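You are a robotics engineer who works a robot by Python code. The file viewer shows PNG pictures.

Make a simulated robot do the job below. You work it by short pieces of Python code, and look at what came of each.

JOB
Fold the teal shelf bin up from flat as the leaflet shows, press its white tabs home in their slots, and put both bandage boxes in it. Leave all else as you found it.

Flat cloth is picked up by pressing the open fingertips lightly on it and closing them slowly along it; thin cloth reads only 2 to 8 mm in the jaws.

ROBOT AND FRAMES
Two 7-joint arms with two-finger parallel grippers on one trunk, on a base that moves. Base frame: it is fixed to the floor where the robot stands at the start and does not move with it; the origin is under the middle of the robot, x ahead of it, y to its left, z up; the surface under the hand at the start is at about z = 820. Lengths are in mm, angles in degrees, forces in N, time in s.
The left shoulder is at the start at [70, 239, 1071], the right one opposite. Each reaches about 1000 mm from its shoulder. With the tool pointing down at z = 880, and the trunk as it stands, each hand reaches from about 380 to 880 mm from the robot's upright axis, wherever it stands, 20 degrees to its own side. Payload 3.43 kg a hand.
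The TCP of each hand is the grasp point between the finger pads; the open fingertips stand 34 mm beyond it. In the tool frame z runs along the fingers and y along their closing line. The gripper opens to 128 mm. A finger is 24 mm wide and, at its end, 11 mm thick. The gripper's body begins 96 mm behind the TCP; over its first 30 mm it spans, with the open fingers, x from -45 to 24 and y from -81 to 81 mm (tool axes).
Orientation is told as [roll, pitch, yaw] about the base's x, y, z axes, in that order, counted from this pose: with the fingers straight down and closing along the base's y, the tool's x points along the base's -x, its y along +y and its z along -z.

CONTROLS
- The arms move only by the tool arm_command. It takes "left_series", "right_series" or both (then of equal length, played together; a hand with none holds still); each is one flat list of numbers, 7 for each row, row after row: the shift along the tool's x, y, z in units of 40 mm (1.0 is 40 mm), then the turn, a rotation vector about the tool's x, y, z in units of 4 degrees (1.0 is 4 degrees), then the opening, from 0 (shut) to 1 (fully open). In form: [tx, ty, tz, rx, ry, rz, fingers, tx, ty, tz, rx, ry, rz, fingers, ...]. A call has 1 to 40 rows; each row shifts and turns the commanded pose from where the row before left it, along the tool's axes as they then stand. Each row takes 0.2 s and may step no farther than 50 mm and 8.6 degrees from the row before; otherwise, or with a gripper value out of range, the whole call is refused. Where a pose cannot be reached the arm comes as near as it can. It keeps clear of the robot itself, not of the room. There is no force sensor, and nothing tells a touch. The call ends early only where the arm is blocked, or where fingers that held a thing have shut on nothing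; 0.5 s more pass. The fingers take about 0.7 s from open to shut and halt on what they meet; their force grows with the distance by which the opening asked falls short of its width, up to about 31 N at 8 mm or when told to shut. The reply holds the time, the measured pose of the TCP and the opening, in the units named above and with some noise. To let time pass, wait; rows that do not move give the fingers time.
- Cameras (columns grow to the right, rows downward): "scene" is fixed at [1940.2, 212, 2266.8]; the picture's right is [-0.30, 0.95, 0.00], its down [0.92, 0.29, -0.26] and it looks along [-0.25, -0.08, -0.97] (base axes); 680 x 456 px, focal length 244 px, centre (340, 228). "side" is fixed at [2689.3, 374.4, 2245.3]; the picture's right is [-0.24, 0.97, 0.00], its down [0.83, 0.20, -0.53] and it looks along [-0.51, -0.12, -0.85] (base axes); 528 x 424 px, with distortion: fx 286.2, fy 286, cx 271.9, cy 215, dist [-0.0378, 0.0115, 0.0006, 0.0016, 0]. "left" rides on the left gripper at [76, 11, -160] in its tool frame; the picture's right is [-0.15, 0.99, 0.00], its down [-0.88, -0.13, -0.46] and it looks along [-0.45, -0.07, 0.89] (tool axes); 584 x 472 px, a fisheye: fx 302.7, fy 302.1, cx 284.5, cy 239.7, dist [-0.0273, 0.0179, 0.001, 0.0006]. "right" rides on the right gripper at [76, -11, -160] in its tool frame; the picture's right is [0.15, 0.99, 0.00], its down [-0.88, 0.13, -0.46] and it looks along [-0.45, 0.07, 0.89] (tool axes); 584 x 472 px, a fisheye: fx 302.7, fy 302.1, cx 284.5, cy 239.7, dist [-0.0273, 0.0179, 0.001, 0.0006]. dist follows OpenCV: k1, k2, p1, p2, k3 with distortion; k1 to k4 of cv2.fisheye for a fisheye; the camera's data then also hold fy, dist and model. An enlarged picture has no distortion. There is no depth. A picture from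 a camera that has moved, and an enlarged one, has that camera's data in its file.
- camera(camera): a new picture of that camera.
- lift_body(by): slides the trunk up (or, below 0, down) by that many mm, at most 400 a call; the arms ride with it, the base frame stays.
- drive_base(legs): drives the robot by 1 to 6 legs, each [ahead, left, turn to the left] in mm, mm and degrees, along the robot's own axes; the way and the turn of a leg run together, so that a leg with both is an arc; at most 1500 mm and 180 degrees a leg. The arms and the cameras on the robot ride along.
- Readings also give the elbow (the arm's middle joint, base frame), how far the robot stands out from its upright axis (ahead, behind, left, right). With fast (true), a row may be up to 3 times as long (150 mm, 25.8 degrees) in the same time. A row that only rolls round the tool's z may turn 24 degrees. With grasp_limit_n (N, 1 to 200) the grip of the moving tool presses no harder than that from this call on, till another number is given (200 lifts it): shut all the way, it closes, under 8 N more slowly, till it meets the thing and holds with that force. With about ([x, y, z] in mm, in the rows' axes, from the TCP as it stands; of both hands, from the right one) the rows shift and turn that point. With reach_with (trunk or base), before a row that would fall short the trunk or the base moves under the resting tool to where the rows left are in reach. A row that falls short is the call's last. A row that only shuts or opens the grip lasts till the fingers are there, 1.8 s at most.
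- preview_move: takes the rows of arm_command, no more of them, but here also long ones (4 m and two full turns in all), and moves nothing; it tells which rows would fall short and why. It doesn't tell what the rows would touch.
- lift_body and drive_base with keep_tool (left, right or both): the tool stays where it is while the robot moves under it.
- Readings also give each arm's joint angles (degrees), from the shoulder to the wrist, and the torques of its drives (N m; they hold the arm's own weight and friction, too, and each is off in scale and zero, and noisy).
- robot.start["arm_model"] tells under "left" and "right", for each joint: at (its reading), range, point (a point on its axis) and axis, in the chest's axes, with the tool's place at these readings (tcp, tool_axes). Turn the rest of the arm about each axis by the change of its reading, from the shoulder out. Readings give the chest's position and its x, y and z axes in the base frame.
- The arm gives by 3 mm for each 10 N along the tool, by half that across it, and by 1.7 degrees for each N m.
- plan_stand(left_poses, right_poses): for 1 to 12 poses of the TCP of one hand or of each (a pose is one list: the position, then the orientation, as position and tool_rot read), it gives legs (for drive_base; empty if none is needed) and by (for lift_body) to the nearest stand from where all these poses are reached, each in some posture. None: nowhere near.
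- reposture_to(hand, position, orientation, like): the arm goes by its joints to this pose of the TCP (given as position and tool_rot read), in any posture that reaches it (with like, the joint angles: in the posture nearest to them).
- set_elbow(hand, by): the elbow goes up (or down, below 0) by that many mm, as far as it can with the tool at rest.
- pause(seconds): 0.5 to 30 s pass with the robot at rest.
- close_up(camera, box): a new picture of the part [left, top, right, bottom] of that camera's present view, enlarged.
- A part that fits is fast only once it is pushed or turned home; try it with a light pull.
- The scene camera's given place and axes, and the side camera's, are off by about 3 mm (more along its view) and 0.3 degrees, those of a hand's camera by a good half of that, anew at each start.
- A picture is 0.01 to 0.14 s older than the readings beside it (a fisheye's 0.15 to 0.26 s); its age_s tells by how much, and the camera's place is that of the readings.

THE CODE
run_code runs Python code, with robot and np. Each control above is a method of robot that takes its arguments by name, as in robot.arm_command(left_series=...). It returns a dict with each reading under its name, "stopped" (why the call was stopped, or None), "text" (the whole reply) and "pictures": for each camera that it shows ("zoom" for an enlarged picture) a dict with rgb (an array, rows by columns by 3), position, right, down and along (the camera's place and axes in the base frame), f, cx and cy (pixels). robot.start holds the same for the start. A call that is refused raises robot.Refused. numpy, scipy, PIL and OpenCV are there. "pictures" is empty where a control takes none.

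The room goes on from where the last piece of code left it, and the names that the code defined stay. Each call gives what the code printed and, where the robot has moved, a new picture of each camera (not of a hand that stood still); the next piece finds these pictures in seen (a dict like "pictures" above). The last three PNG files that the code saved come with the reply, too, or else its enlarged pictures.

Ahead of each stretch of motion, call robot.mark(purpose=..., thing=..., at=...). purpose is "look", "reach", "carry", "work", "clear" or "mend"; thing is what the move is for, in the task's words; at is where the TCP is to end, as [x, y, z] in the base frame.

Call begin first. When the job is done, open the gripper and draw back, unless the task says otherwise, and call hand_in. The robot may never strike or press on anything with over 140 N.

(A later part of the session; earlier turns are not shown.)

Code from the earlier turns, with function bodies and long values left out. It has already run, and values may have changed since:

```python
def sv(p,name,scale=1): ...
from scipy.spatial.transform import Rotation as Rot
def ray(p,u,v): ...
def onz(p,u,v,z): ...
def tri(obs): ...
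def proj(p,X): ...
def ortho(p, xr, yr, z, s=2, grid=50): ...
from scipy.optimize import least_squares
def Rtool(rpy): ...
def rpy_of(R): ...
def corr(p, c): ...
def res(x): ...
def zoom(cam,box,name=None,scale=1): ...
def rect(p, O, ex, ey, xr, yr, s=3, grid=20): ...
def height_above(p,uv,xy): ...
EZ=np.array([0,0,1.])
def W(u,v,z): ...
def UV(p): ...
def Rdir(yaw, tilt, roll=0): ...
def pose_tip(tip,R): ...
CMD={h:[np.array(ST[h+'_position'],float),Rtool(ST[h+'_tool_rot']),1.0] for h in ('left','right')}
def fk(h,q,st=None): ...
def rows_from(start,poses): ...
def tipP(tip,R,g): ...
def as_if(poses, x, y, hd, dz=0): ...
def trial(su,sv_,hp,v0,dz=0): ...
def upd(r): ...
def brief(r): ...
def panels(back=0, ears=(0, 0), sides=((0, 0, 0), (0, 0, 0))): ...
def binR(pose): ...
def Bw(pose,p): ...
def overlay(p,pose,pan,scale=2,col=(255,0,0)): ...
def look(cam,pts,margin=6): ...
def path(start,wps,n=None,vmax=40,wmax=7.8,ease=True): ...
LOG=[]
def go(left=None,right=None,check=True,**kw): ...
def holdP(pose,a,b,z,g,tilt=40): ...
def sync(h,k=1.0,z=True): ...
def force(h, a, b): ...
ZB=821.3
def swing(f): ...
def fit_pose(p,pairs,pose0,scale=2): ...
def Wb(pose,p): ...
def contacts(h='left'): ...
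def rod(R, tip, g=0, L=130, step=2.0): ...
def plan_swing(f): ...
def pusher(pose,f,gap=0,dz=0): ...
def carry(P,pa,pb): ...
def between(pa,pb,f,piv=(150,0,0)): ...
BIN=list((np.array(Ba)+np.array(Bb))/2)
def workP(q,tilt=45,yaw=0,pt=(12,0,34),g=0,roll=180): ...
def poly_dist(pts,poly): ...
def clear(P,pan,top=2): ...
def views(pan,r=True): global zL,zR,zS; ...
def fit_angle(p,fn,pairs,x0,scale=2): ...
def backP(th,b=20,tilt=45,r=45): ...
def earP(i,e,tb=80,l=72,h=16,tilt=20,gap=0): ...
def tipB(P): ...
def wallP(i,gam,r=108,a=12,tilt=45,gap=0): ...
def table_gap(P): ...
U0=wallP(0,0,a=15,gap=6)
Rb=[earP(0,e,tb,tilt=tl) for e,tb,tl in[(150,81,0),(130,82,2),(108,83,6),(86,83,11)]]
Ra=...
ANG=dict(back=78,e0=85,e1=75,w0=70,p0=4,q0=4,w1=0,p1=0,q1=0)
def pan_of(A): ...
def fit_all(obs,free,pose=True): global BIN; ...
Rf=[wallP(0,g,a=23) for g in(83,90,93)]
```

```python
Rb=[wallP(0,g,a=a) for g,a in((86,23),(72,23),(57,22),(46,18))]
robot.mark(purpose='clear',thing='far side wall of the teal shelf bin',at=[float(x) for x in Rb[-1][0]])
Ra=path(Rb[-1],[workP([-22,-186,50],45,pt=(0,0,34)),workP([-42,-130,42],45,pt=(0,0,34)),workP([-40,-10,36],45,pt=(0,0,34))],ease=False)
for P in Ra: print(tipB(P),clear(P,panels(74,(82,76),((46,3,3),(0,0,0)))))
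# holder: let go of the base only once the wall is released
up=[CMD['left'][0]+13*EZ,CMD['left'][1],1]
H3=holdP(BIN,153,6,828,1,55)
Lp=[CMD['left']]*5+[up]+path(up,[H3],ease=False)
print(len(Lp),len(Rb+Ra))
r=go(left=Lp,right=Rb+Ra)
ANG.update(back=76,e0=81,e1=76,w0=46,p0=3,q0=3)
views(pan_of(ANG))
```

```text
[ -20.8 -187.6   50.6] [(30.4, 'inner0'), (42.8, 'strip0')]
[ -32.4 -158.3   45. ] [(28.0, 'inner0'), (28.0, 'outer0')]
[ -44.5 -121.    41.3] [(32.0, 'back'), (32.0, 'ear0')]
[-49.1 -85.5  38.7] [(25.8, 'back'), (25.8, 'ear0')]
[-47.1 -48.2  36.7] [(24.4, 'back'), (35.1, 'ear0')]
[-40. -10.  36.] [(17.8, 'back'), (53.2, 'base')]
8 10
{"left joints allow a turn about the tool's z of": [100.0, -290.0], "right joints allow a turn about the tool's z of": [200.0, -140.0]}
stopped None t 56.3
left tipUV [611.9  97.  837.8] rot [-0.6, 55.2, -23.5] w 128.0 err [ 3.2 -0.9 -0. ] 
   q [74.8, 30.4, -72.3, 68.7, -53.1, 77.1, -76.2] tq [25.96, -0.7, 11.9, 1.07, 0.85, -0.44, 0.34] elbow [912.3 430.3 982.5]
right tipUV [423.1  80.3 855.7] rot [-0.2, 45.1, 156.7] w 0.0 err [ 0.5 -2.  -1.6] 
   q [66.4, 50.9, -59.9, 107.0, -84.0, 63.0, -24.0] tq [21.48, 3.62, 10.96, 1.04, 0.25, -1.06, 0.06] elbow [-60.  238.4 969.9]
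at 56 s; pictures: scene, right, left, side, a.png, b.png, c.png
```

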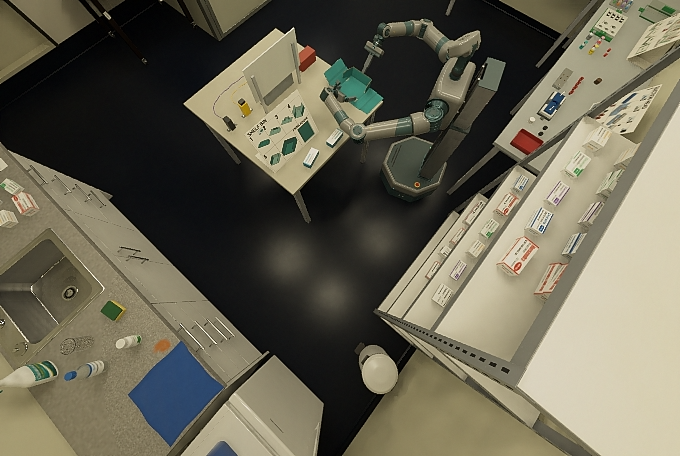

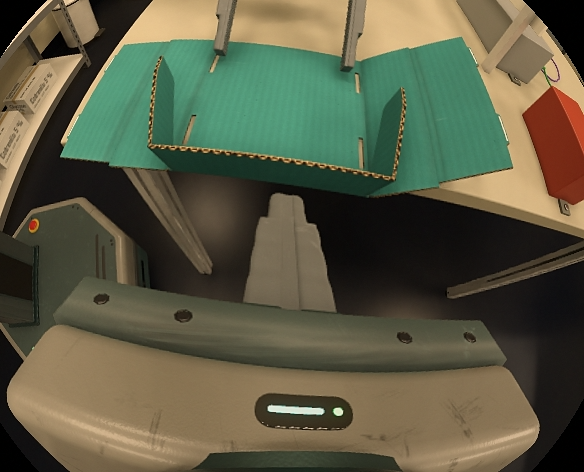

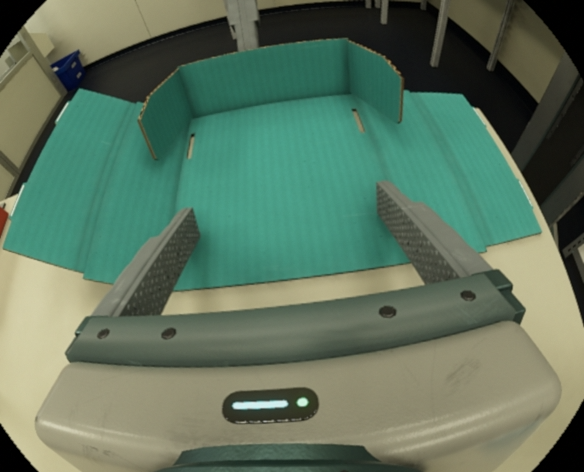

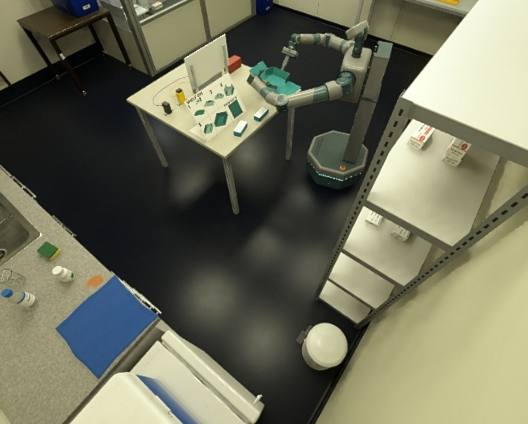

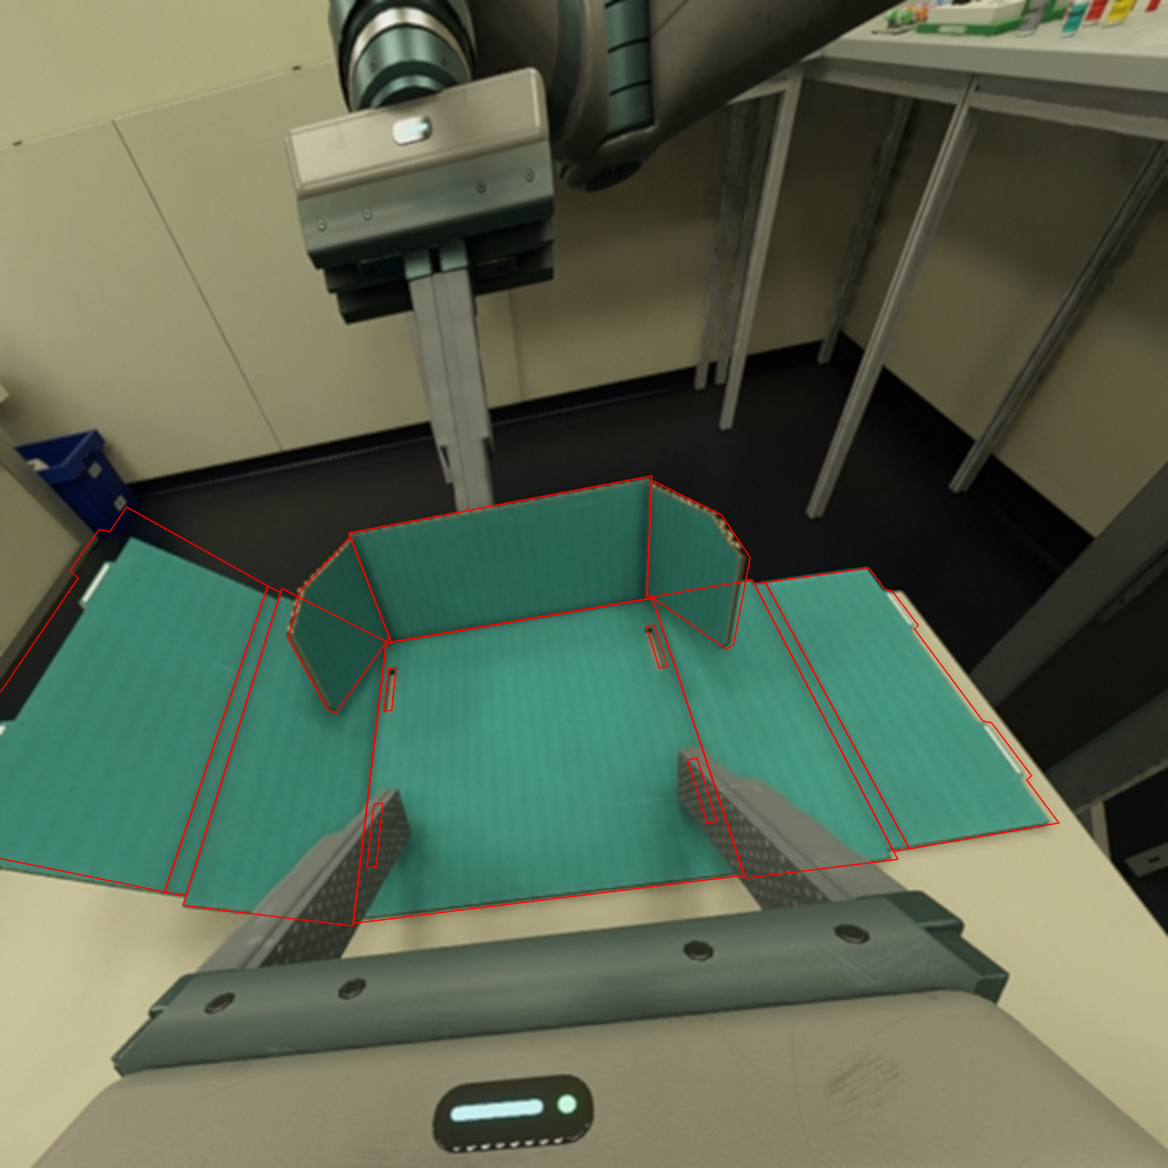

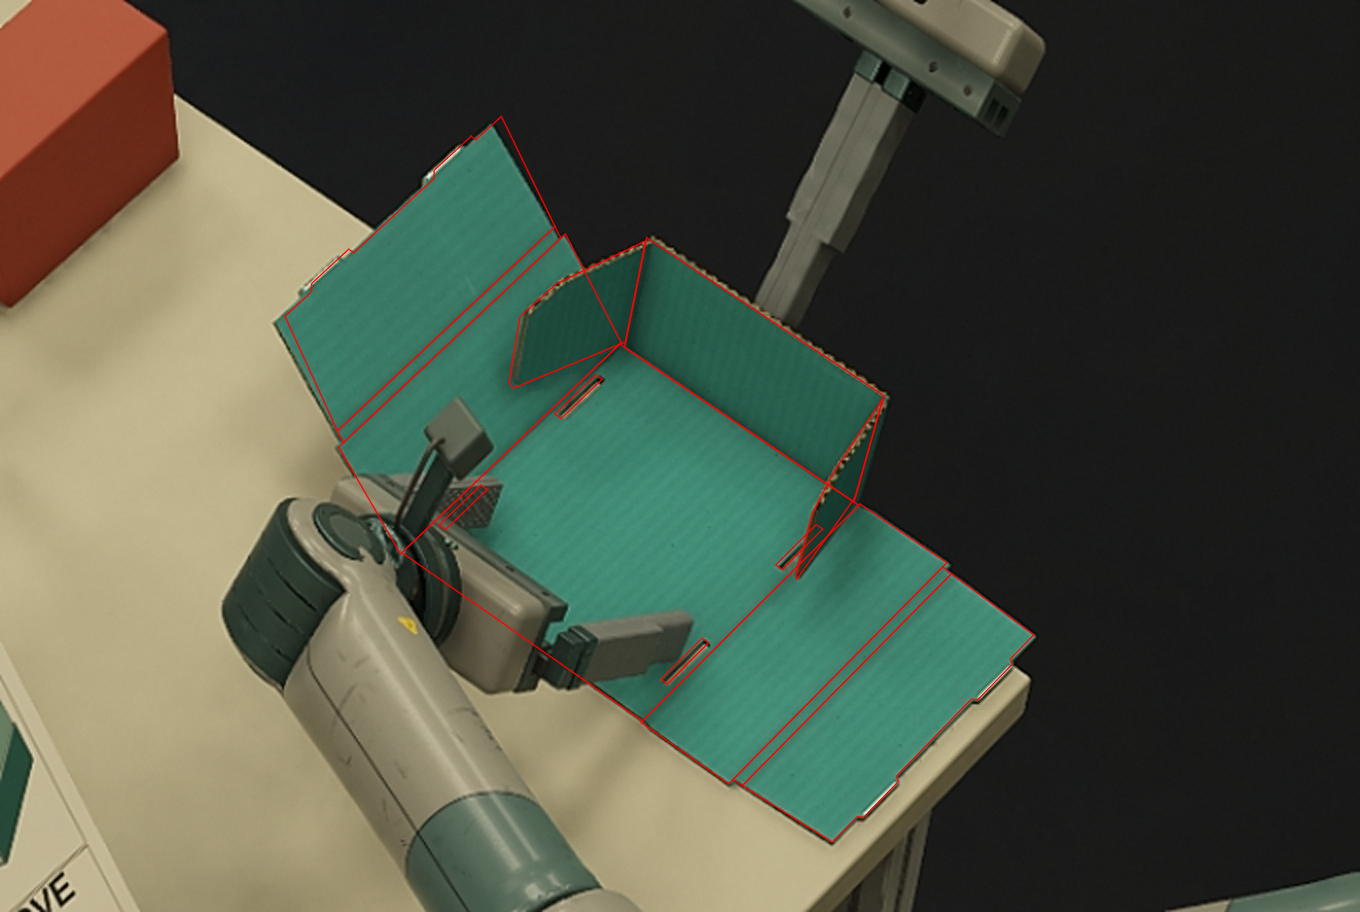

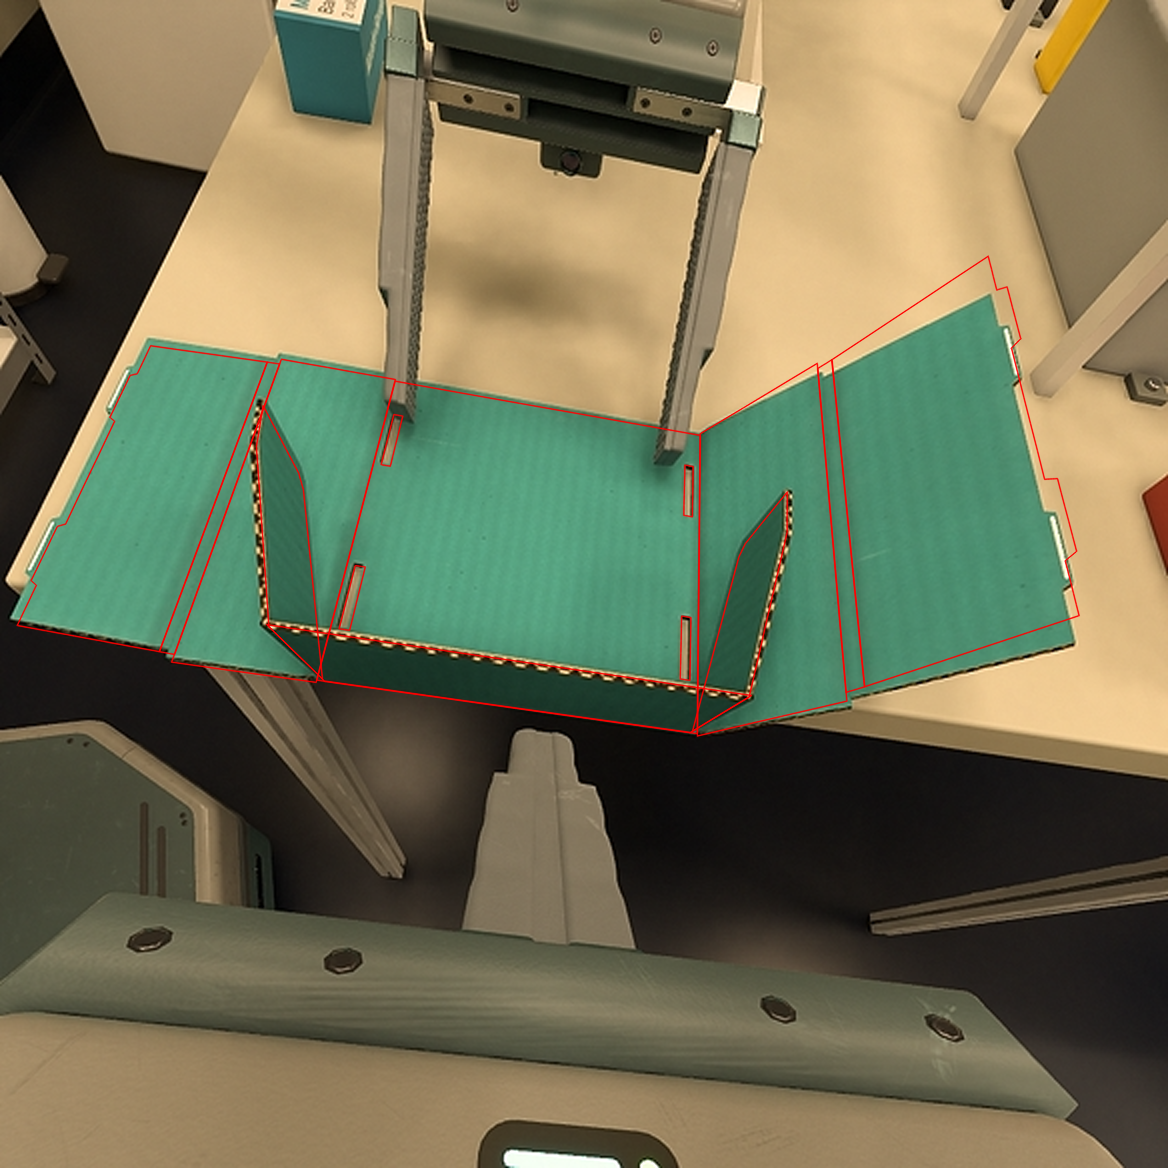

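```python
sync('left',0.8);sync('right',0.6)
def Rwork(s,tilt,psi): return binR(BIN)@Rot.from_euler('x',-s*psi,degrees=True).as_matrix()@Rdir(0,tilt,180)
def innerP(s,E,tilt,psi,w):
    # E: middle of the tip edge of the inner finger's pad, in bin axes
    R=Rwork(s,tilt,psi);return [Bw(BIN,E)-R@np.array([0,s*w/2,34.]),R,w/128]
def one_finger(P,sgn):
    q=rod(P[1],P[0]+34*P[1][:,2],P[2],step=1.);return Wb(BIN,q[len(q)//2:] if sgn>0 else q[:len(q)//2])
def sideP(i,wa,phi,d,a,tilt,psi,w,gap=0,split=0.5):
    # d: where along the inner panel the middle of the inner fingertip stands
    s=(-1,1)[i];A=dict(ANG);A['w%d'%i]=wa;A['p%d'%i]=phi*split;A['q%d'%i]=phi*(1-split);pan=pan_of(A)
    g=np.radians(wa+phi);D=np.array([0,s*np.cos(g),np.sin(g)]);n=np.array([0,s*np.sin(g),-np.cos(g)])
    c=pan['inner%d'%i][0]+d*D;c[0]=a;yt=binR(BIN).T@Rwork(s,tilt,psi)[:,1]*s
    k=45. if wa+phi<120 else 16.
    for _ in range(40):
        P=innerP(s,c+k*n-5.5*yt,tilt,psi,w);dd=poly_dist(one_finger(P,s),pan['inner%d'%i])-gap;k-=dd
        if abs(dd)<0.05:break
    qo=one_finger(P,-s)
    return P,dict(E=np.round(c+k*n-5.5*yt,1),outer=min((round(float(poly_dist(qo,pan[x%i])),1),x%i) for x in('outer%d','strip%d','inner%d')),table=table_gap(P))
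ANG.update(back=75.5,e0=81,e1=76.5,w0=42,p0=1,q0=1)
U1,inf=sideP(1,0,0,44,11,45,0,50,gap=6);print(inf)
S1=[(3,0,44,11,45,0),(11,3,44,12,45,0),(22,6,45,14,45,2),(34,8,45,17,44,6),(46,10,46,20,42,11),(58,12,47,23,38,16),(69,12,48,26,32,20),(79,13,49,29,25,22),(87,15,50,31,18,22),(88,30,50,33,11,21),(88,46,49,34,5,20)]
Rf=[]
for x in S1:
    P,inf=sideP(1,*x,50);Rf.append(P);print(x,inf)
Ra=path(CMD['right'],[workP([-42,110,22],45,pt=(0,0,34),g=0.2),workP([-24,212,-16],45,pt=(0,0,34),g=50/128),U1])
for P in Ra: print(tipB(P),clear(P,pan_of(ANG)),table_gap(P))
H3=holdP(BIN,154,8.5,811.5,1,55)
print(robot.preview_move(left_series=rows_from(CMD['left'],[H3]*len(Ra+Rf)),right_series=rows_from(CMD['right'],Ra+Rf))['text'])
a=np.array(rows_from(U1,Rf)).reshape(-1,7);print(np.linalg.norm(a[:,:3],axis=1)*40,np.linalg.norm(a[:,3:6],axis=1)*4)
```

```text
{'E': array([ 11. , 207.6, -32.3]), 'outer': (37.8, 'inner1'), 'table': 6.9}
(3, 0, 44, 11, 45, 0) {'E': array([ 11. , 208.7, -18. ]), 'outer': (38.3, 'inner1'), 'table': 6.9}
(11, 3, 44, 12, 45, 0) {'E': array([ 12. , 211.1,  -0.3]), 'outer': (43.7, 'inner1'), 'table': 11.2}
(22, 6, 45, 14, 45, 2) {'E': array([ 14. , 210.1,  24.9]), 'outer': (53.0, 'inner1'), 'table': 25.8}
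(34, 8, 45, 17, 44, 6) {'E': array([ 17. , 200.7,  51.2]), 'outer': (60.9, 'inner1'), 'table': 41.9}
(46, 10, 46, 20, 42, 11) {'E': array([ 20. , 179.1,  79.7]), 'outer': (60.8, 'inner1'), 'table': 63.4}
(58, 12, 47, 23, 38, 16) {'E': array([ 23. , 153.6,  99.3]), 'outer': (61.0, 'inner1'), 'table': 77.8}
(69, 12, 48, 26, 32, 20) {'E': array([ 26. , 133.4, 109.5]), 'outer': (59.9, 'inner1'), 'table': 84.6}
(79, 13, 49, 29, 25, 22) {'E': array([ 29. , 112.9, 115.6]), 'outer': (55.7, 'inner1'), 'table': 89.8}
(87, 15, 50, 31, 18, 22) {'E': array([ 31. ,  93.8, 118. ]), 'outer': (50.6, 'inner1'), 'table': 93.3}
(88, 30, 50, 33, 11, 21) {'E': array([ 33. ,  76.8, 114.7]), 'outer': (40.0, 'inner1'), 'table': 92.2}
(88, 46, 49, 34, 5, 20) {'E': array([ 34. ,  62.9, 105.8]), 'outer': (26.8, 'inner1'), 'table': 85.4}
[-41.6   9.   34.6] [(21.0, 'back'), (53.3, 'base')] 74.5
[-43.5  48.9  31.2] [(23.7, 'back'), (30.1, 'ear1')] 74.1
[-43.2  87.6  25.8] [(24.8, 'back'), (25.9, 'ear1')] 70.9
[-41.3 126.2  18.6] [(29.0, 'back'), (29.0, 'ear1')] 65.8
[-39.7 168.4   5.5] [(32.9, 'outer1'), (36.6, 'strip1')] 59.7
[-31.2 203.3 -10.2] [(26.1, 'inner1'), (27.3, 'outer1')] 49.1
[ -6.9 223.6 -24.8] [(13.1, 'inner1'), (31.0, 'strip1')] 24.8
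[ 11.  232.6 -32.3] [(6.0, 'inner1'), (36.4, 'strip1')] 6.9
right hand would fall short: row 7, 9, 10, 11, 12 (row 7: joint 4 at its end (1 is at the shoulder); short by 24.0 mm and 0.0 degrees; another posture of the arm reaches the last pose; with reach_with the robot looks for a place from which the rows are in reach)
[14.3 17.9 24.3 26.3 33.5 30.2 21.6 21.3 19.8 18.1 16.8] [0.  0.  2.  4.1 5.4 6.4 7.2 7.3 7.  7.1 6.1]
at 56 s; pictures: scene, side
```

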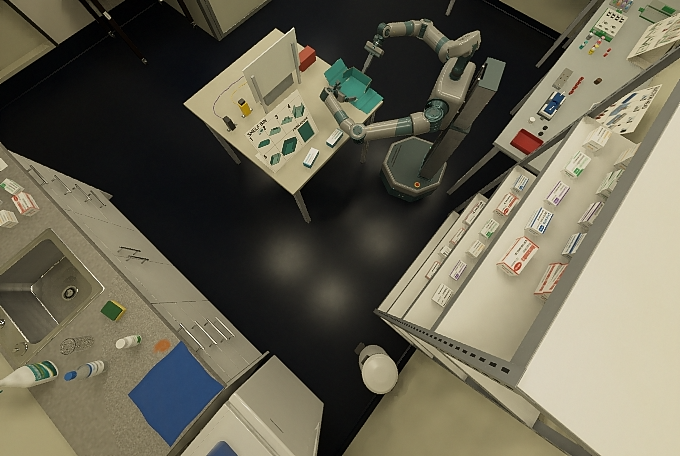

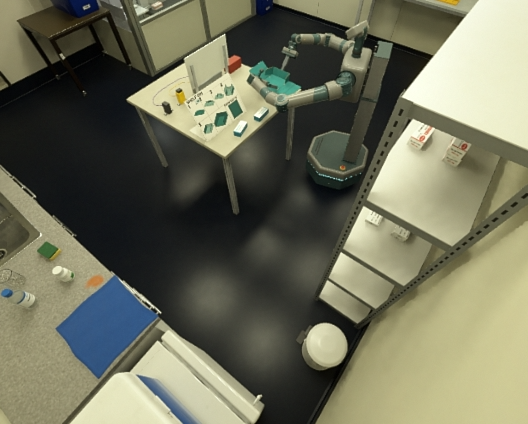

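```python
U1,inf=sideP(1,0,0,42,10,45,-3,0,gap=6);print(inf)
S1=[(3,0,42,10,45,-3,0),(11,3,42,11,45,-3,0),(22,6,43,13,44,-3,0),(34,8,44,16,42,-1,6),(46,10,45,19,38,3,16),(58,12,46,22,33,8,28),(69,12,48,25,28,13,40),(79,13,49,28,22,17,50),(87,15,50,31,15,19,50),(88,30,50,33,9,19,50),(88,46,49,34,4,19,50)]
Rf=[]
for x in S1:
    P,inf=sideP(1,*x);Rf.append(P);print(x,inf)
Ra=path(CMD['right'],[workP([-40,100,20],45,pt=(0,0,34)),workP([-20,190,-17],45,pt=(0,0,34)),U1])
for P in Ra: print(tipB(P),clear(P,pan_of(ANG)),table_gap(P))
print(robot.preview_move(left_series=rows_from(CMD['left'],[H3]*len(Ra+Rf)),right_series=rows_from(CMD['right'],Ra+Rf))['text'])
a=np.array(rows_from(U1,Rf)).reshape(-1,7);print(np.linalg.norm(a[:,:3],axis=1)*40,np.linalg.norm(a[:,3:6],axis=1)*4)
```

```text
{'E': array([ 10. , 205.6, -30.8]), 'outer': (6.0, 'inner1'), 'table': 8.0}
(3, 0, 42, 10, 45, -3, 0) {'E': array([ 10. , 206.6, -16.7]), 'outer': (0.5, 'inner1'), 'table': 8.0}
(11, 3, 42, 11, 45, -3, 0) {'E': array([ 11. , 208.9,   0.3]), 'outer': (1.9, 'inner1'), 'table': 11.8}
(22, 6, 43, 13, 44, -3, 0) {'E': array([ 13. , 208.5,  24.1]), 'outer': (3.8, 'inner1'), 'table': 27.2}
(34, 8, 44, 16, 42, -1, 6) {'E': array([ 16. , 201.8,  49.2]), 'outer': (14.6, 'inner1'), 'table': 46.5}
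(46, 10, 45, 19, 38, 3, 16) {'E': array([ 19. , 181.8,  77.5]), 'outer': (27.0, 'inner1'), 'table': 72.0}
(58, 12, 46, 22, 33, 8, 28) {'E': array([ 22. , 155.6,  98.3]), 'outer': (38.9, 'inner1'), 'table': 88.9}
(69, 12, 48, 25, 28, 13, 40) {'E': array([ 25. , 132.8, 110.2]), 'outer': (50.9, 'inner1'), 'table': 95.3}
(79, 13, 49, 28, 22, 17, 50) {'E': array([ 28. , 112.6, 116.1]), 'outer': (57.7, 'inner1'), 'table': 95.7}
(87, 15, 50, 31, 15, 19, 50) {'E': array([ 31. ,  93.6, 118.2]), 'outer': (52.3, 'inner1'), 'table': 97.0}
(88, 30, 50, 33, 9, 19, 50) {'E': array([ 33. ,  76.7, 114.8]), 'outer': (41.6, 'inner1'), 'table': 94.6}
(88, 46, 49, 34, 4, 19, 50) {'E': array([ 34. ,  62.8, 105.8]), 'outer': (27.7, 'inner1'), 'table': 86.6}
[-41.5  10.1  34.2] [(21.0, 'back'), (53.0, 'base')] 74.2
[-42.7  51.7  29.3] [(23.4, 'back'), (32.0, 'ear1')] 72.3
[-40.8  91.6  21.8] [(23.4, 'back'), (23.5, 'ear1')] 66.9
[-38.1 133.3  10.6] [(33.8, 'outer1'), (37.8, 'strip1')] 59.7
[-31.7 174.3  -6.4] [(24.9, 'outer1'), (26.5, 'inner1')] 49.9
[ -8.6 196.3 -22.9] [(13.0, 'inner1'), (28.7, 'strip1')] 26.6
[ 10.  205.6 -30.9] [(6.0, 'inner1'), (33.5, 'strip1')] 8.0
every row is in reach
[14.2 17.2 24.3 26.5 32.5 27.9 18.6 15.2 19.2 17.8 16.7] [0.  0.  1.  2.8 5.7 7.1 7.1 7.2 7.3 6.  5. ]
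at 56 s; pictures: scene, side
```

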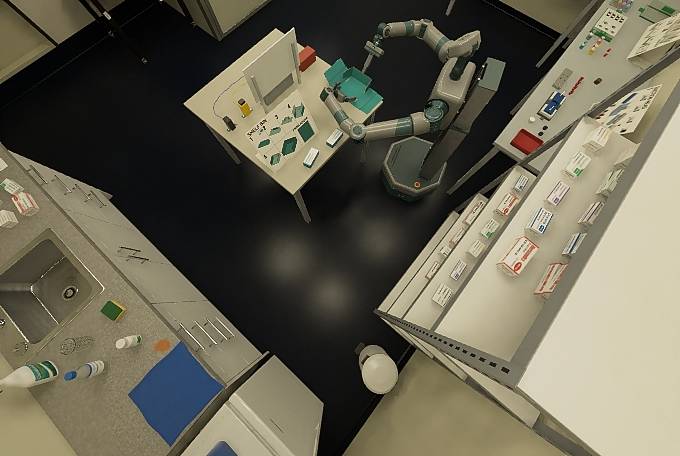

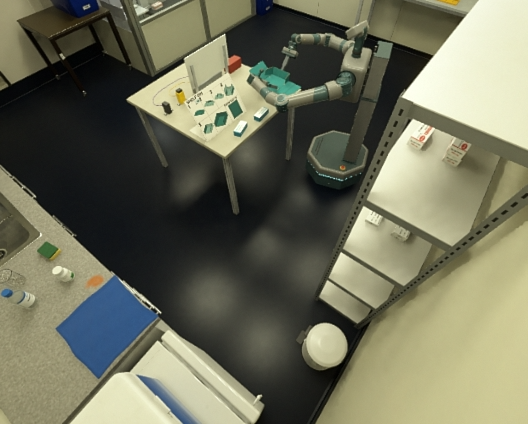

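```python
robot.mark(purpose='reach',thing='near side wall of the teal shelf bin',at=[float(x) for x in U1[0]])
Lp=[holdP(BIN,154,8.5,zz,1,55) for zz in (826,821,816,813,811.5)]
r=go(left=Lp,right=Ra)
print(force('left',LOG[-2],LOG[-1]),[Wb(BIN,c) for c in contacts()])
views(pan_of(ANG))
```

```text
{"left joints allow a turn about the tool's z of": [100.0, -290.0], "right joints allow a turn about the tool's z of": [180.0, -250.0]}
stopped None t 58.6
left tipUV [606.5 101.  832.4] rot [-0.1, 55.8, -23.1] w 128.0 err [-3.3  0.5 11.1] 
   q [74.3, 30.4, -73.0, 68.5, -52.0, 76.5, -76.9] tq [14.38, 0.52, 2.83, -1.84, -3.46, 0.54, 0.26] elbow [908.  432.2 976.9]
right tipUV [474.3 300.8 791.1] rot [-4.0, 44.8, 154.3] w 0.0 err [1.3 3.  0.7] 
   q [55.7, 47.3, -66.5, 139.9, -115.2, 60.8, 14.8] tq [17.38, 3.75, 8.37, 1.94, -0.13, -1.23, 0.05] elbow [-42.7 254.2 907.4]
[-1.1  0.4 19.6] [array([150.5, -60.5,   1.2]), array([150.7,  78.5,   1.1])]
at 59 s; pictures: scene, right, left, side, a.png, b.png, c.png
```

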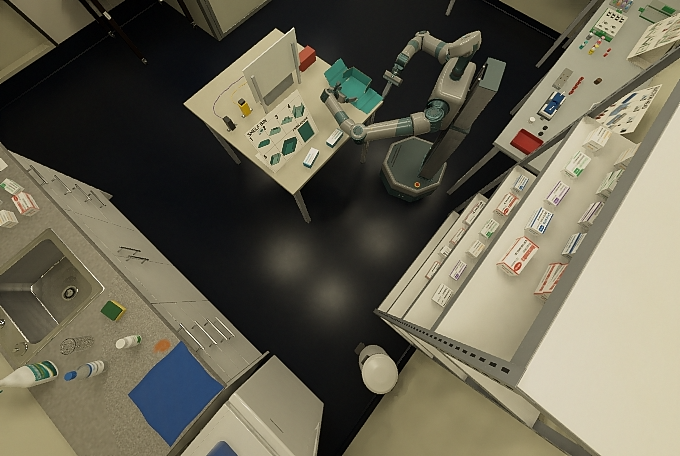

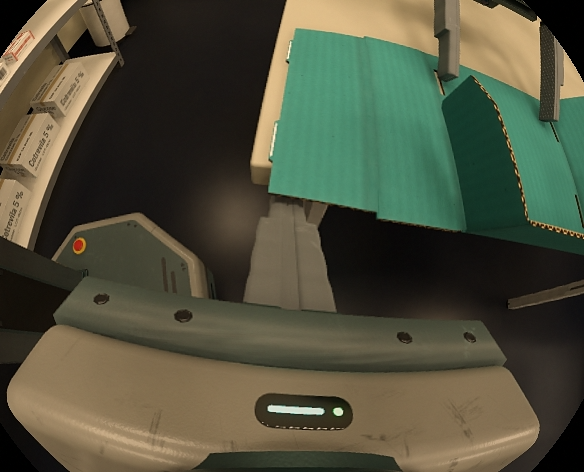

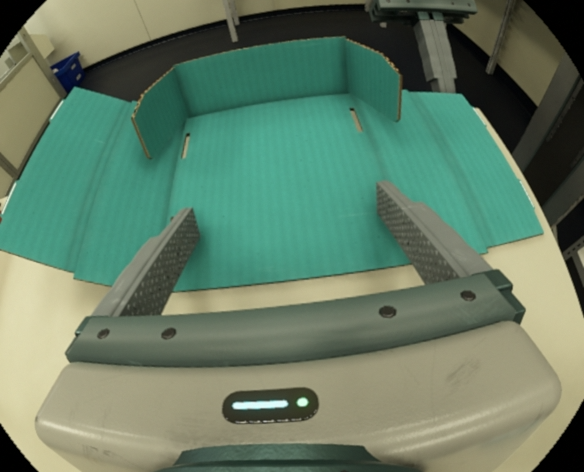

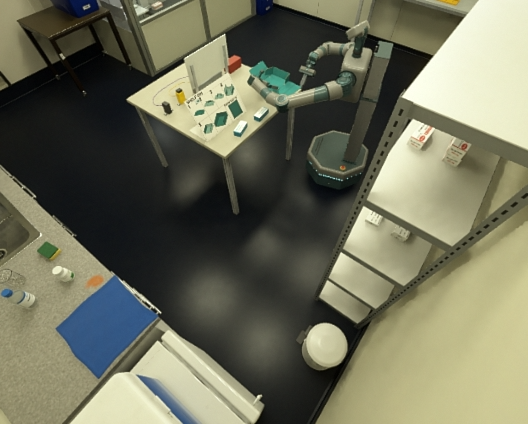

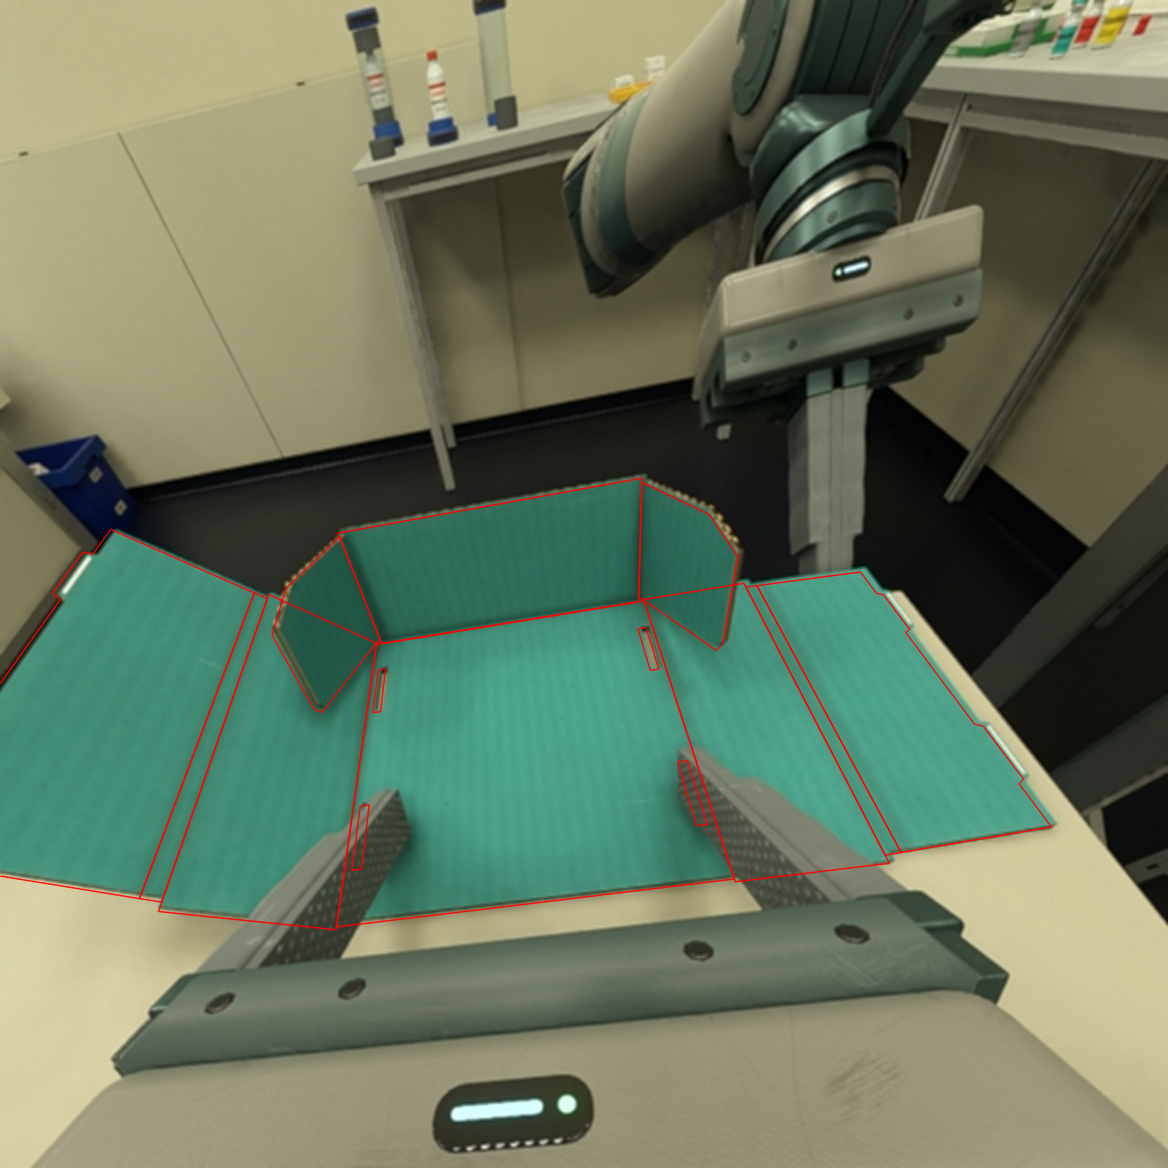

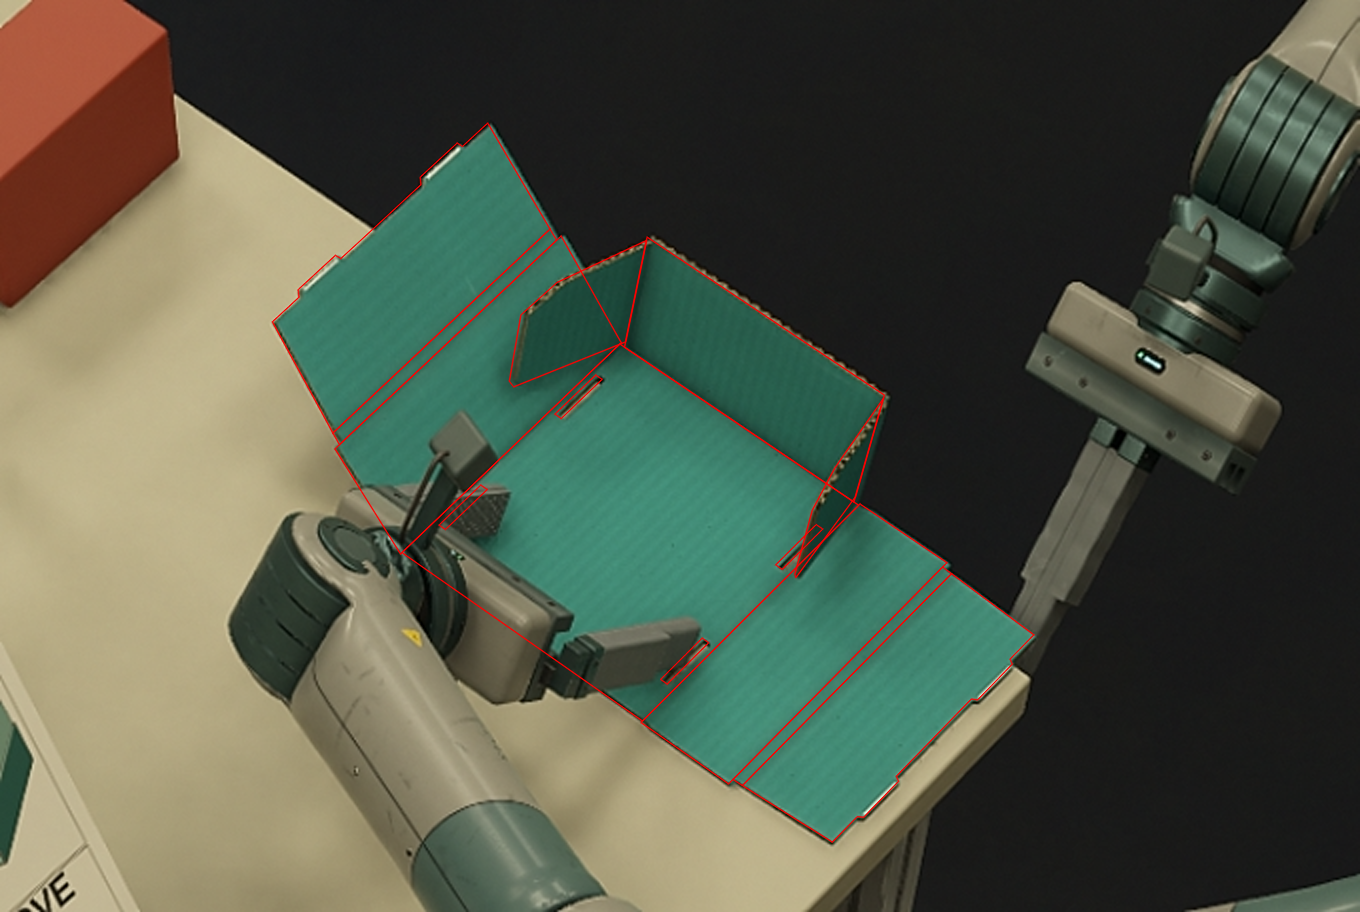

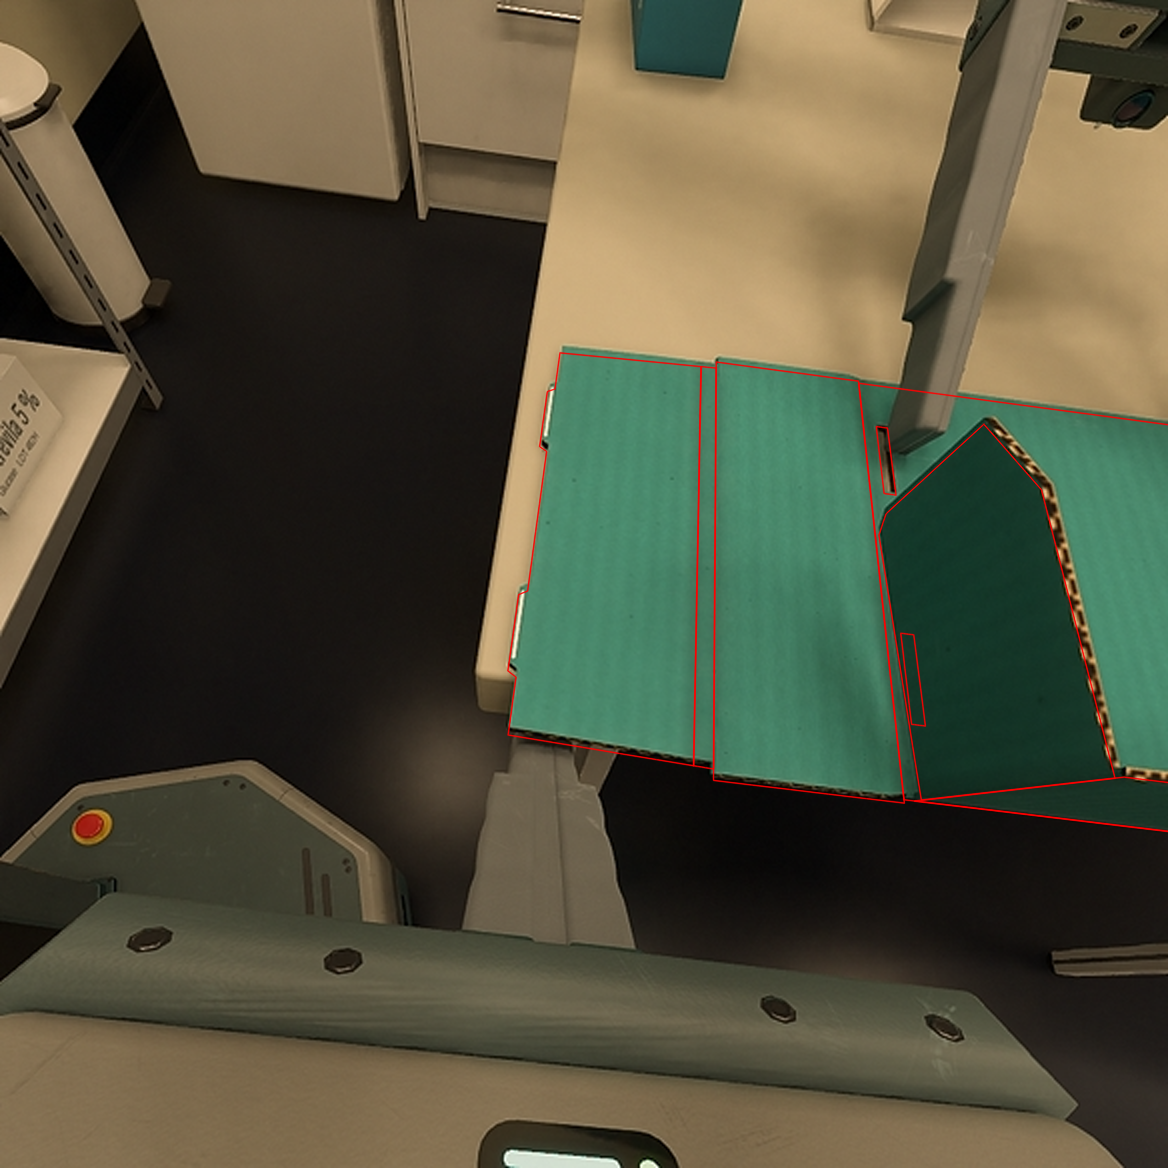

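```python
sync('right',0.5)
S1=[(3,0,42,10,45,-3,0),(11,3,42,11,45,-3,0),(22,6,43,12,44,-3,0),(34,8,44,14,42,-1,0),(46,10,45,17,38,3,14),(58,12,46,20,33,8,28),(69,12,48,23,28,13,40),(79,13,49,26,22,17,50),(87,15,50,29,15,19,50)]
Rf=[sideP(1,*x)[0] for x in S1]
robot.mark(purpose='work',thing='near side wall of the teal shelf bin (fold it up)',at=[float(x) for x in Rf[-1][0]])
r=go(right=Rf)
ANG.update(back=73,e1=88,w1=87,p1=7,q1=7)
views(pan_of(ANG))
```

```text
{"right joints allow a turn about the tool's z of": [150.0, -190.0]}
stopped None t 61.1
left tipUV [608.5  99.5 832.1] rot [0.0, 55.8, -23.0] w 127.0 err [-1.2 -1.  10.8] 
   q [74.4, 30.3, -73.1, 68.3, -52.1, 76.5, -76.9] tq [13.35, 0.3, 1.97, -0.59, -2.84, 1.95, 0.19] elbow [910.1 431.7 975.6]
right tipUV [491.6 209.1 930.8] rot [19.3, 14.0, 162.0] w 49.9 err [-0.2 -0.3 -0.6] 
   q [91.9, 26.2, -72.6, 126.7, -101.2, 98.3, 22.2] tq [24.05, 0.22, 9.94, -1.98, -1.08, -0.16, -0.04] elbow [ 122.8  165.2 1092.2]
at 61 s; pictures: scene, right, side, a.png, b.png, c.png
```

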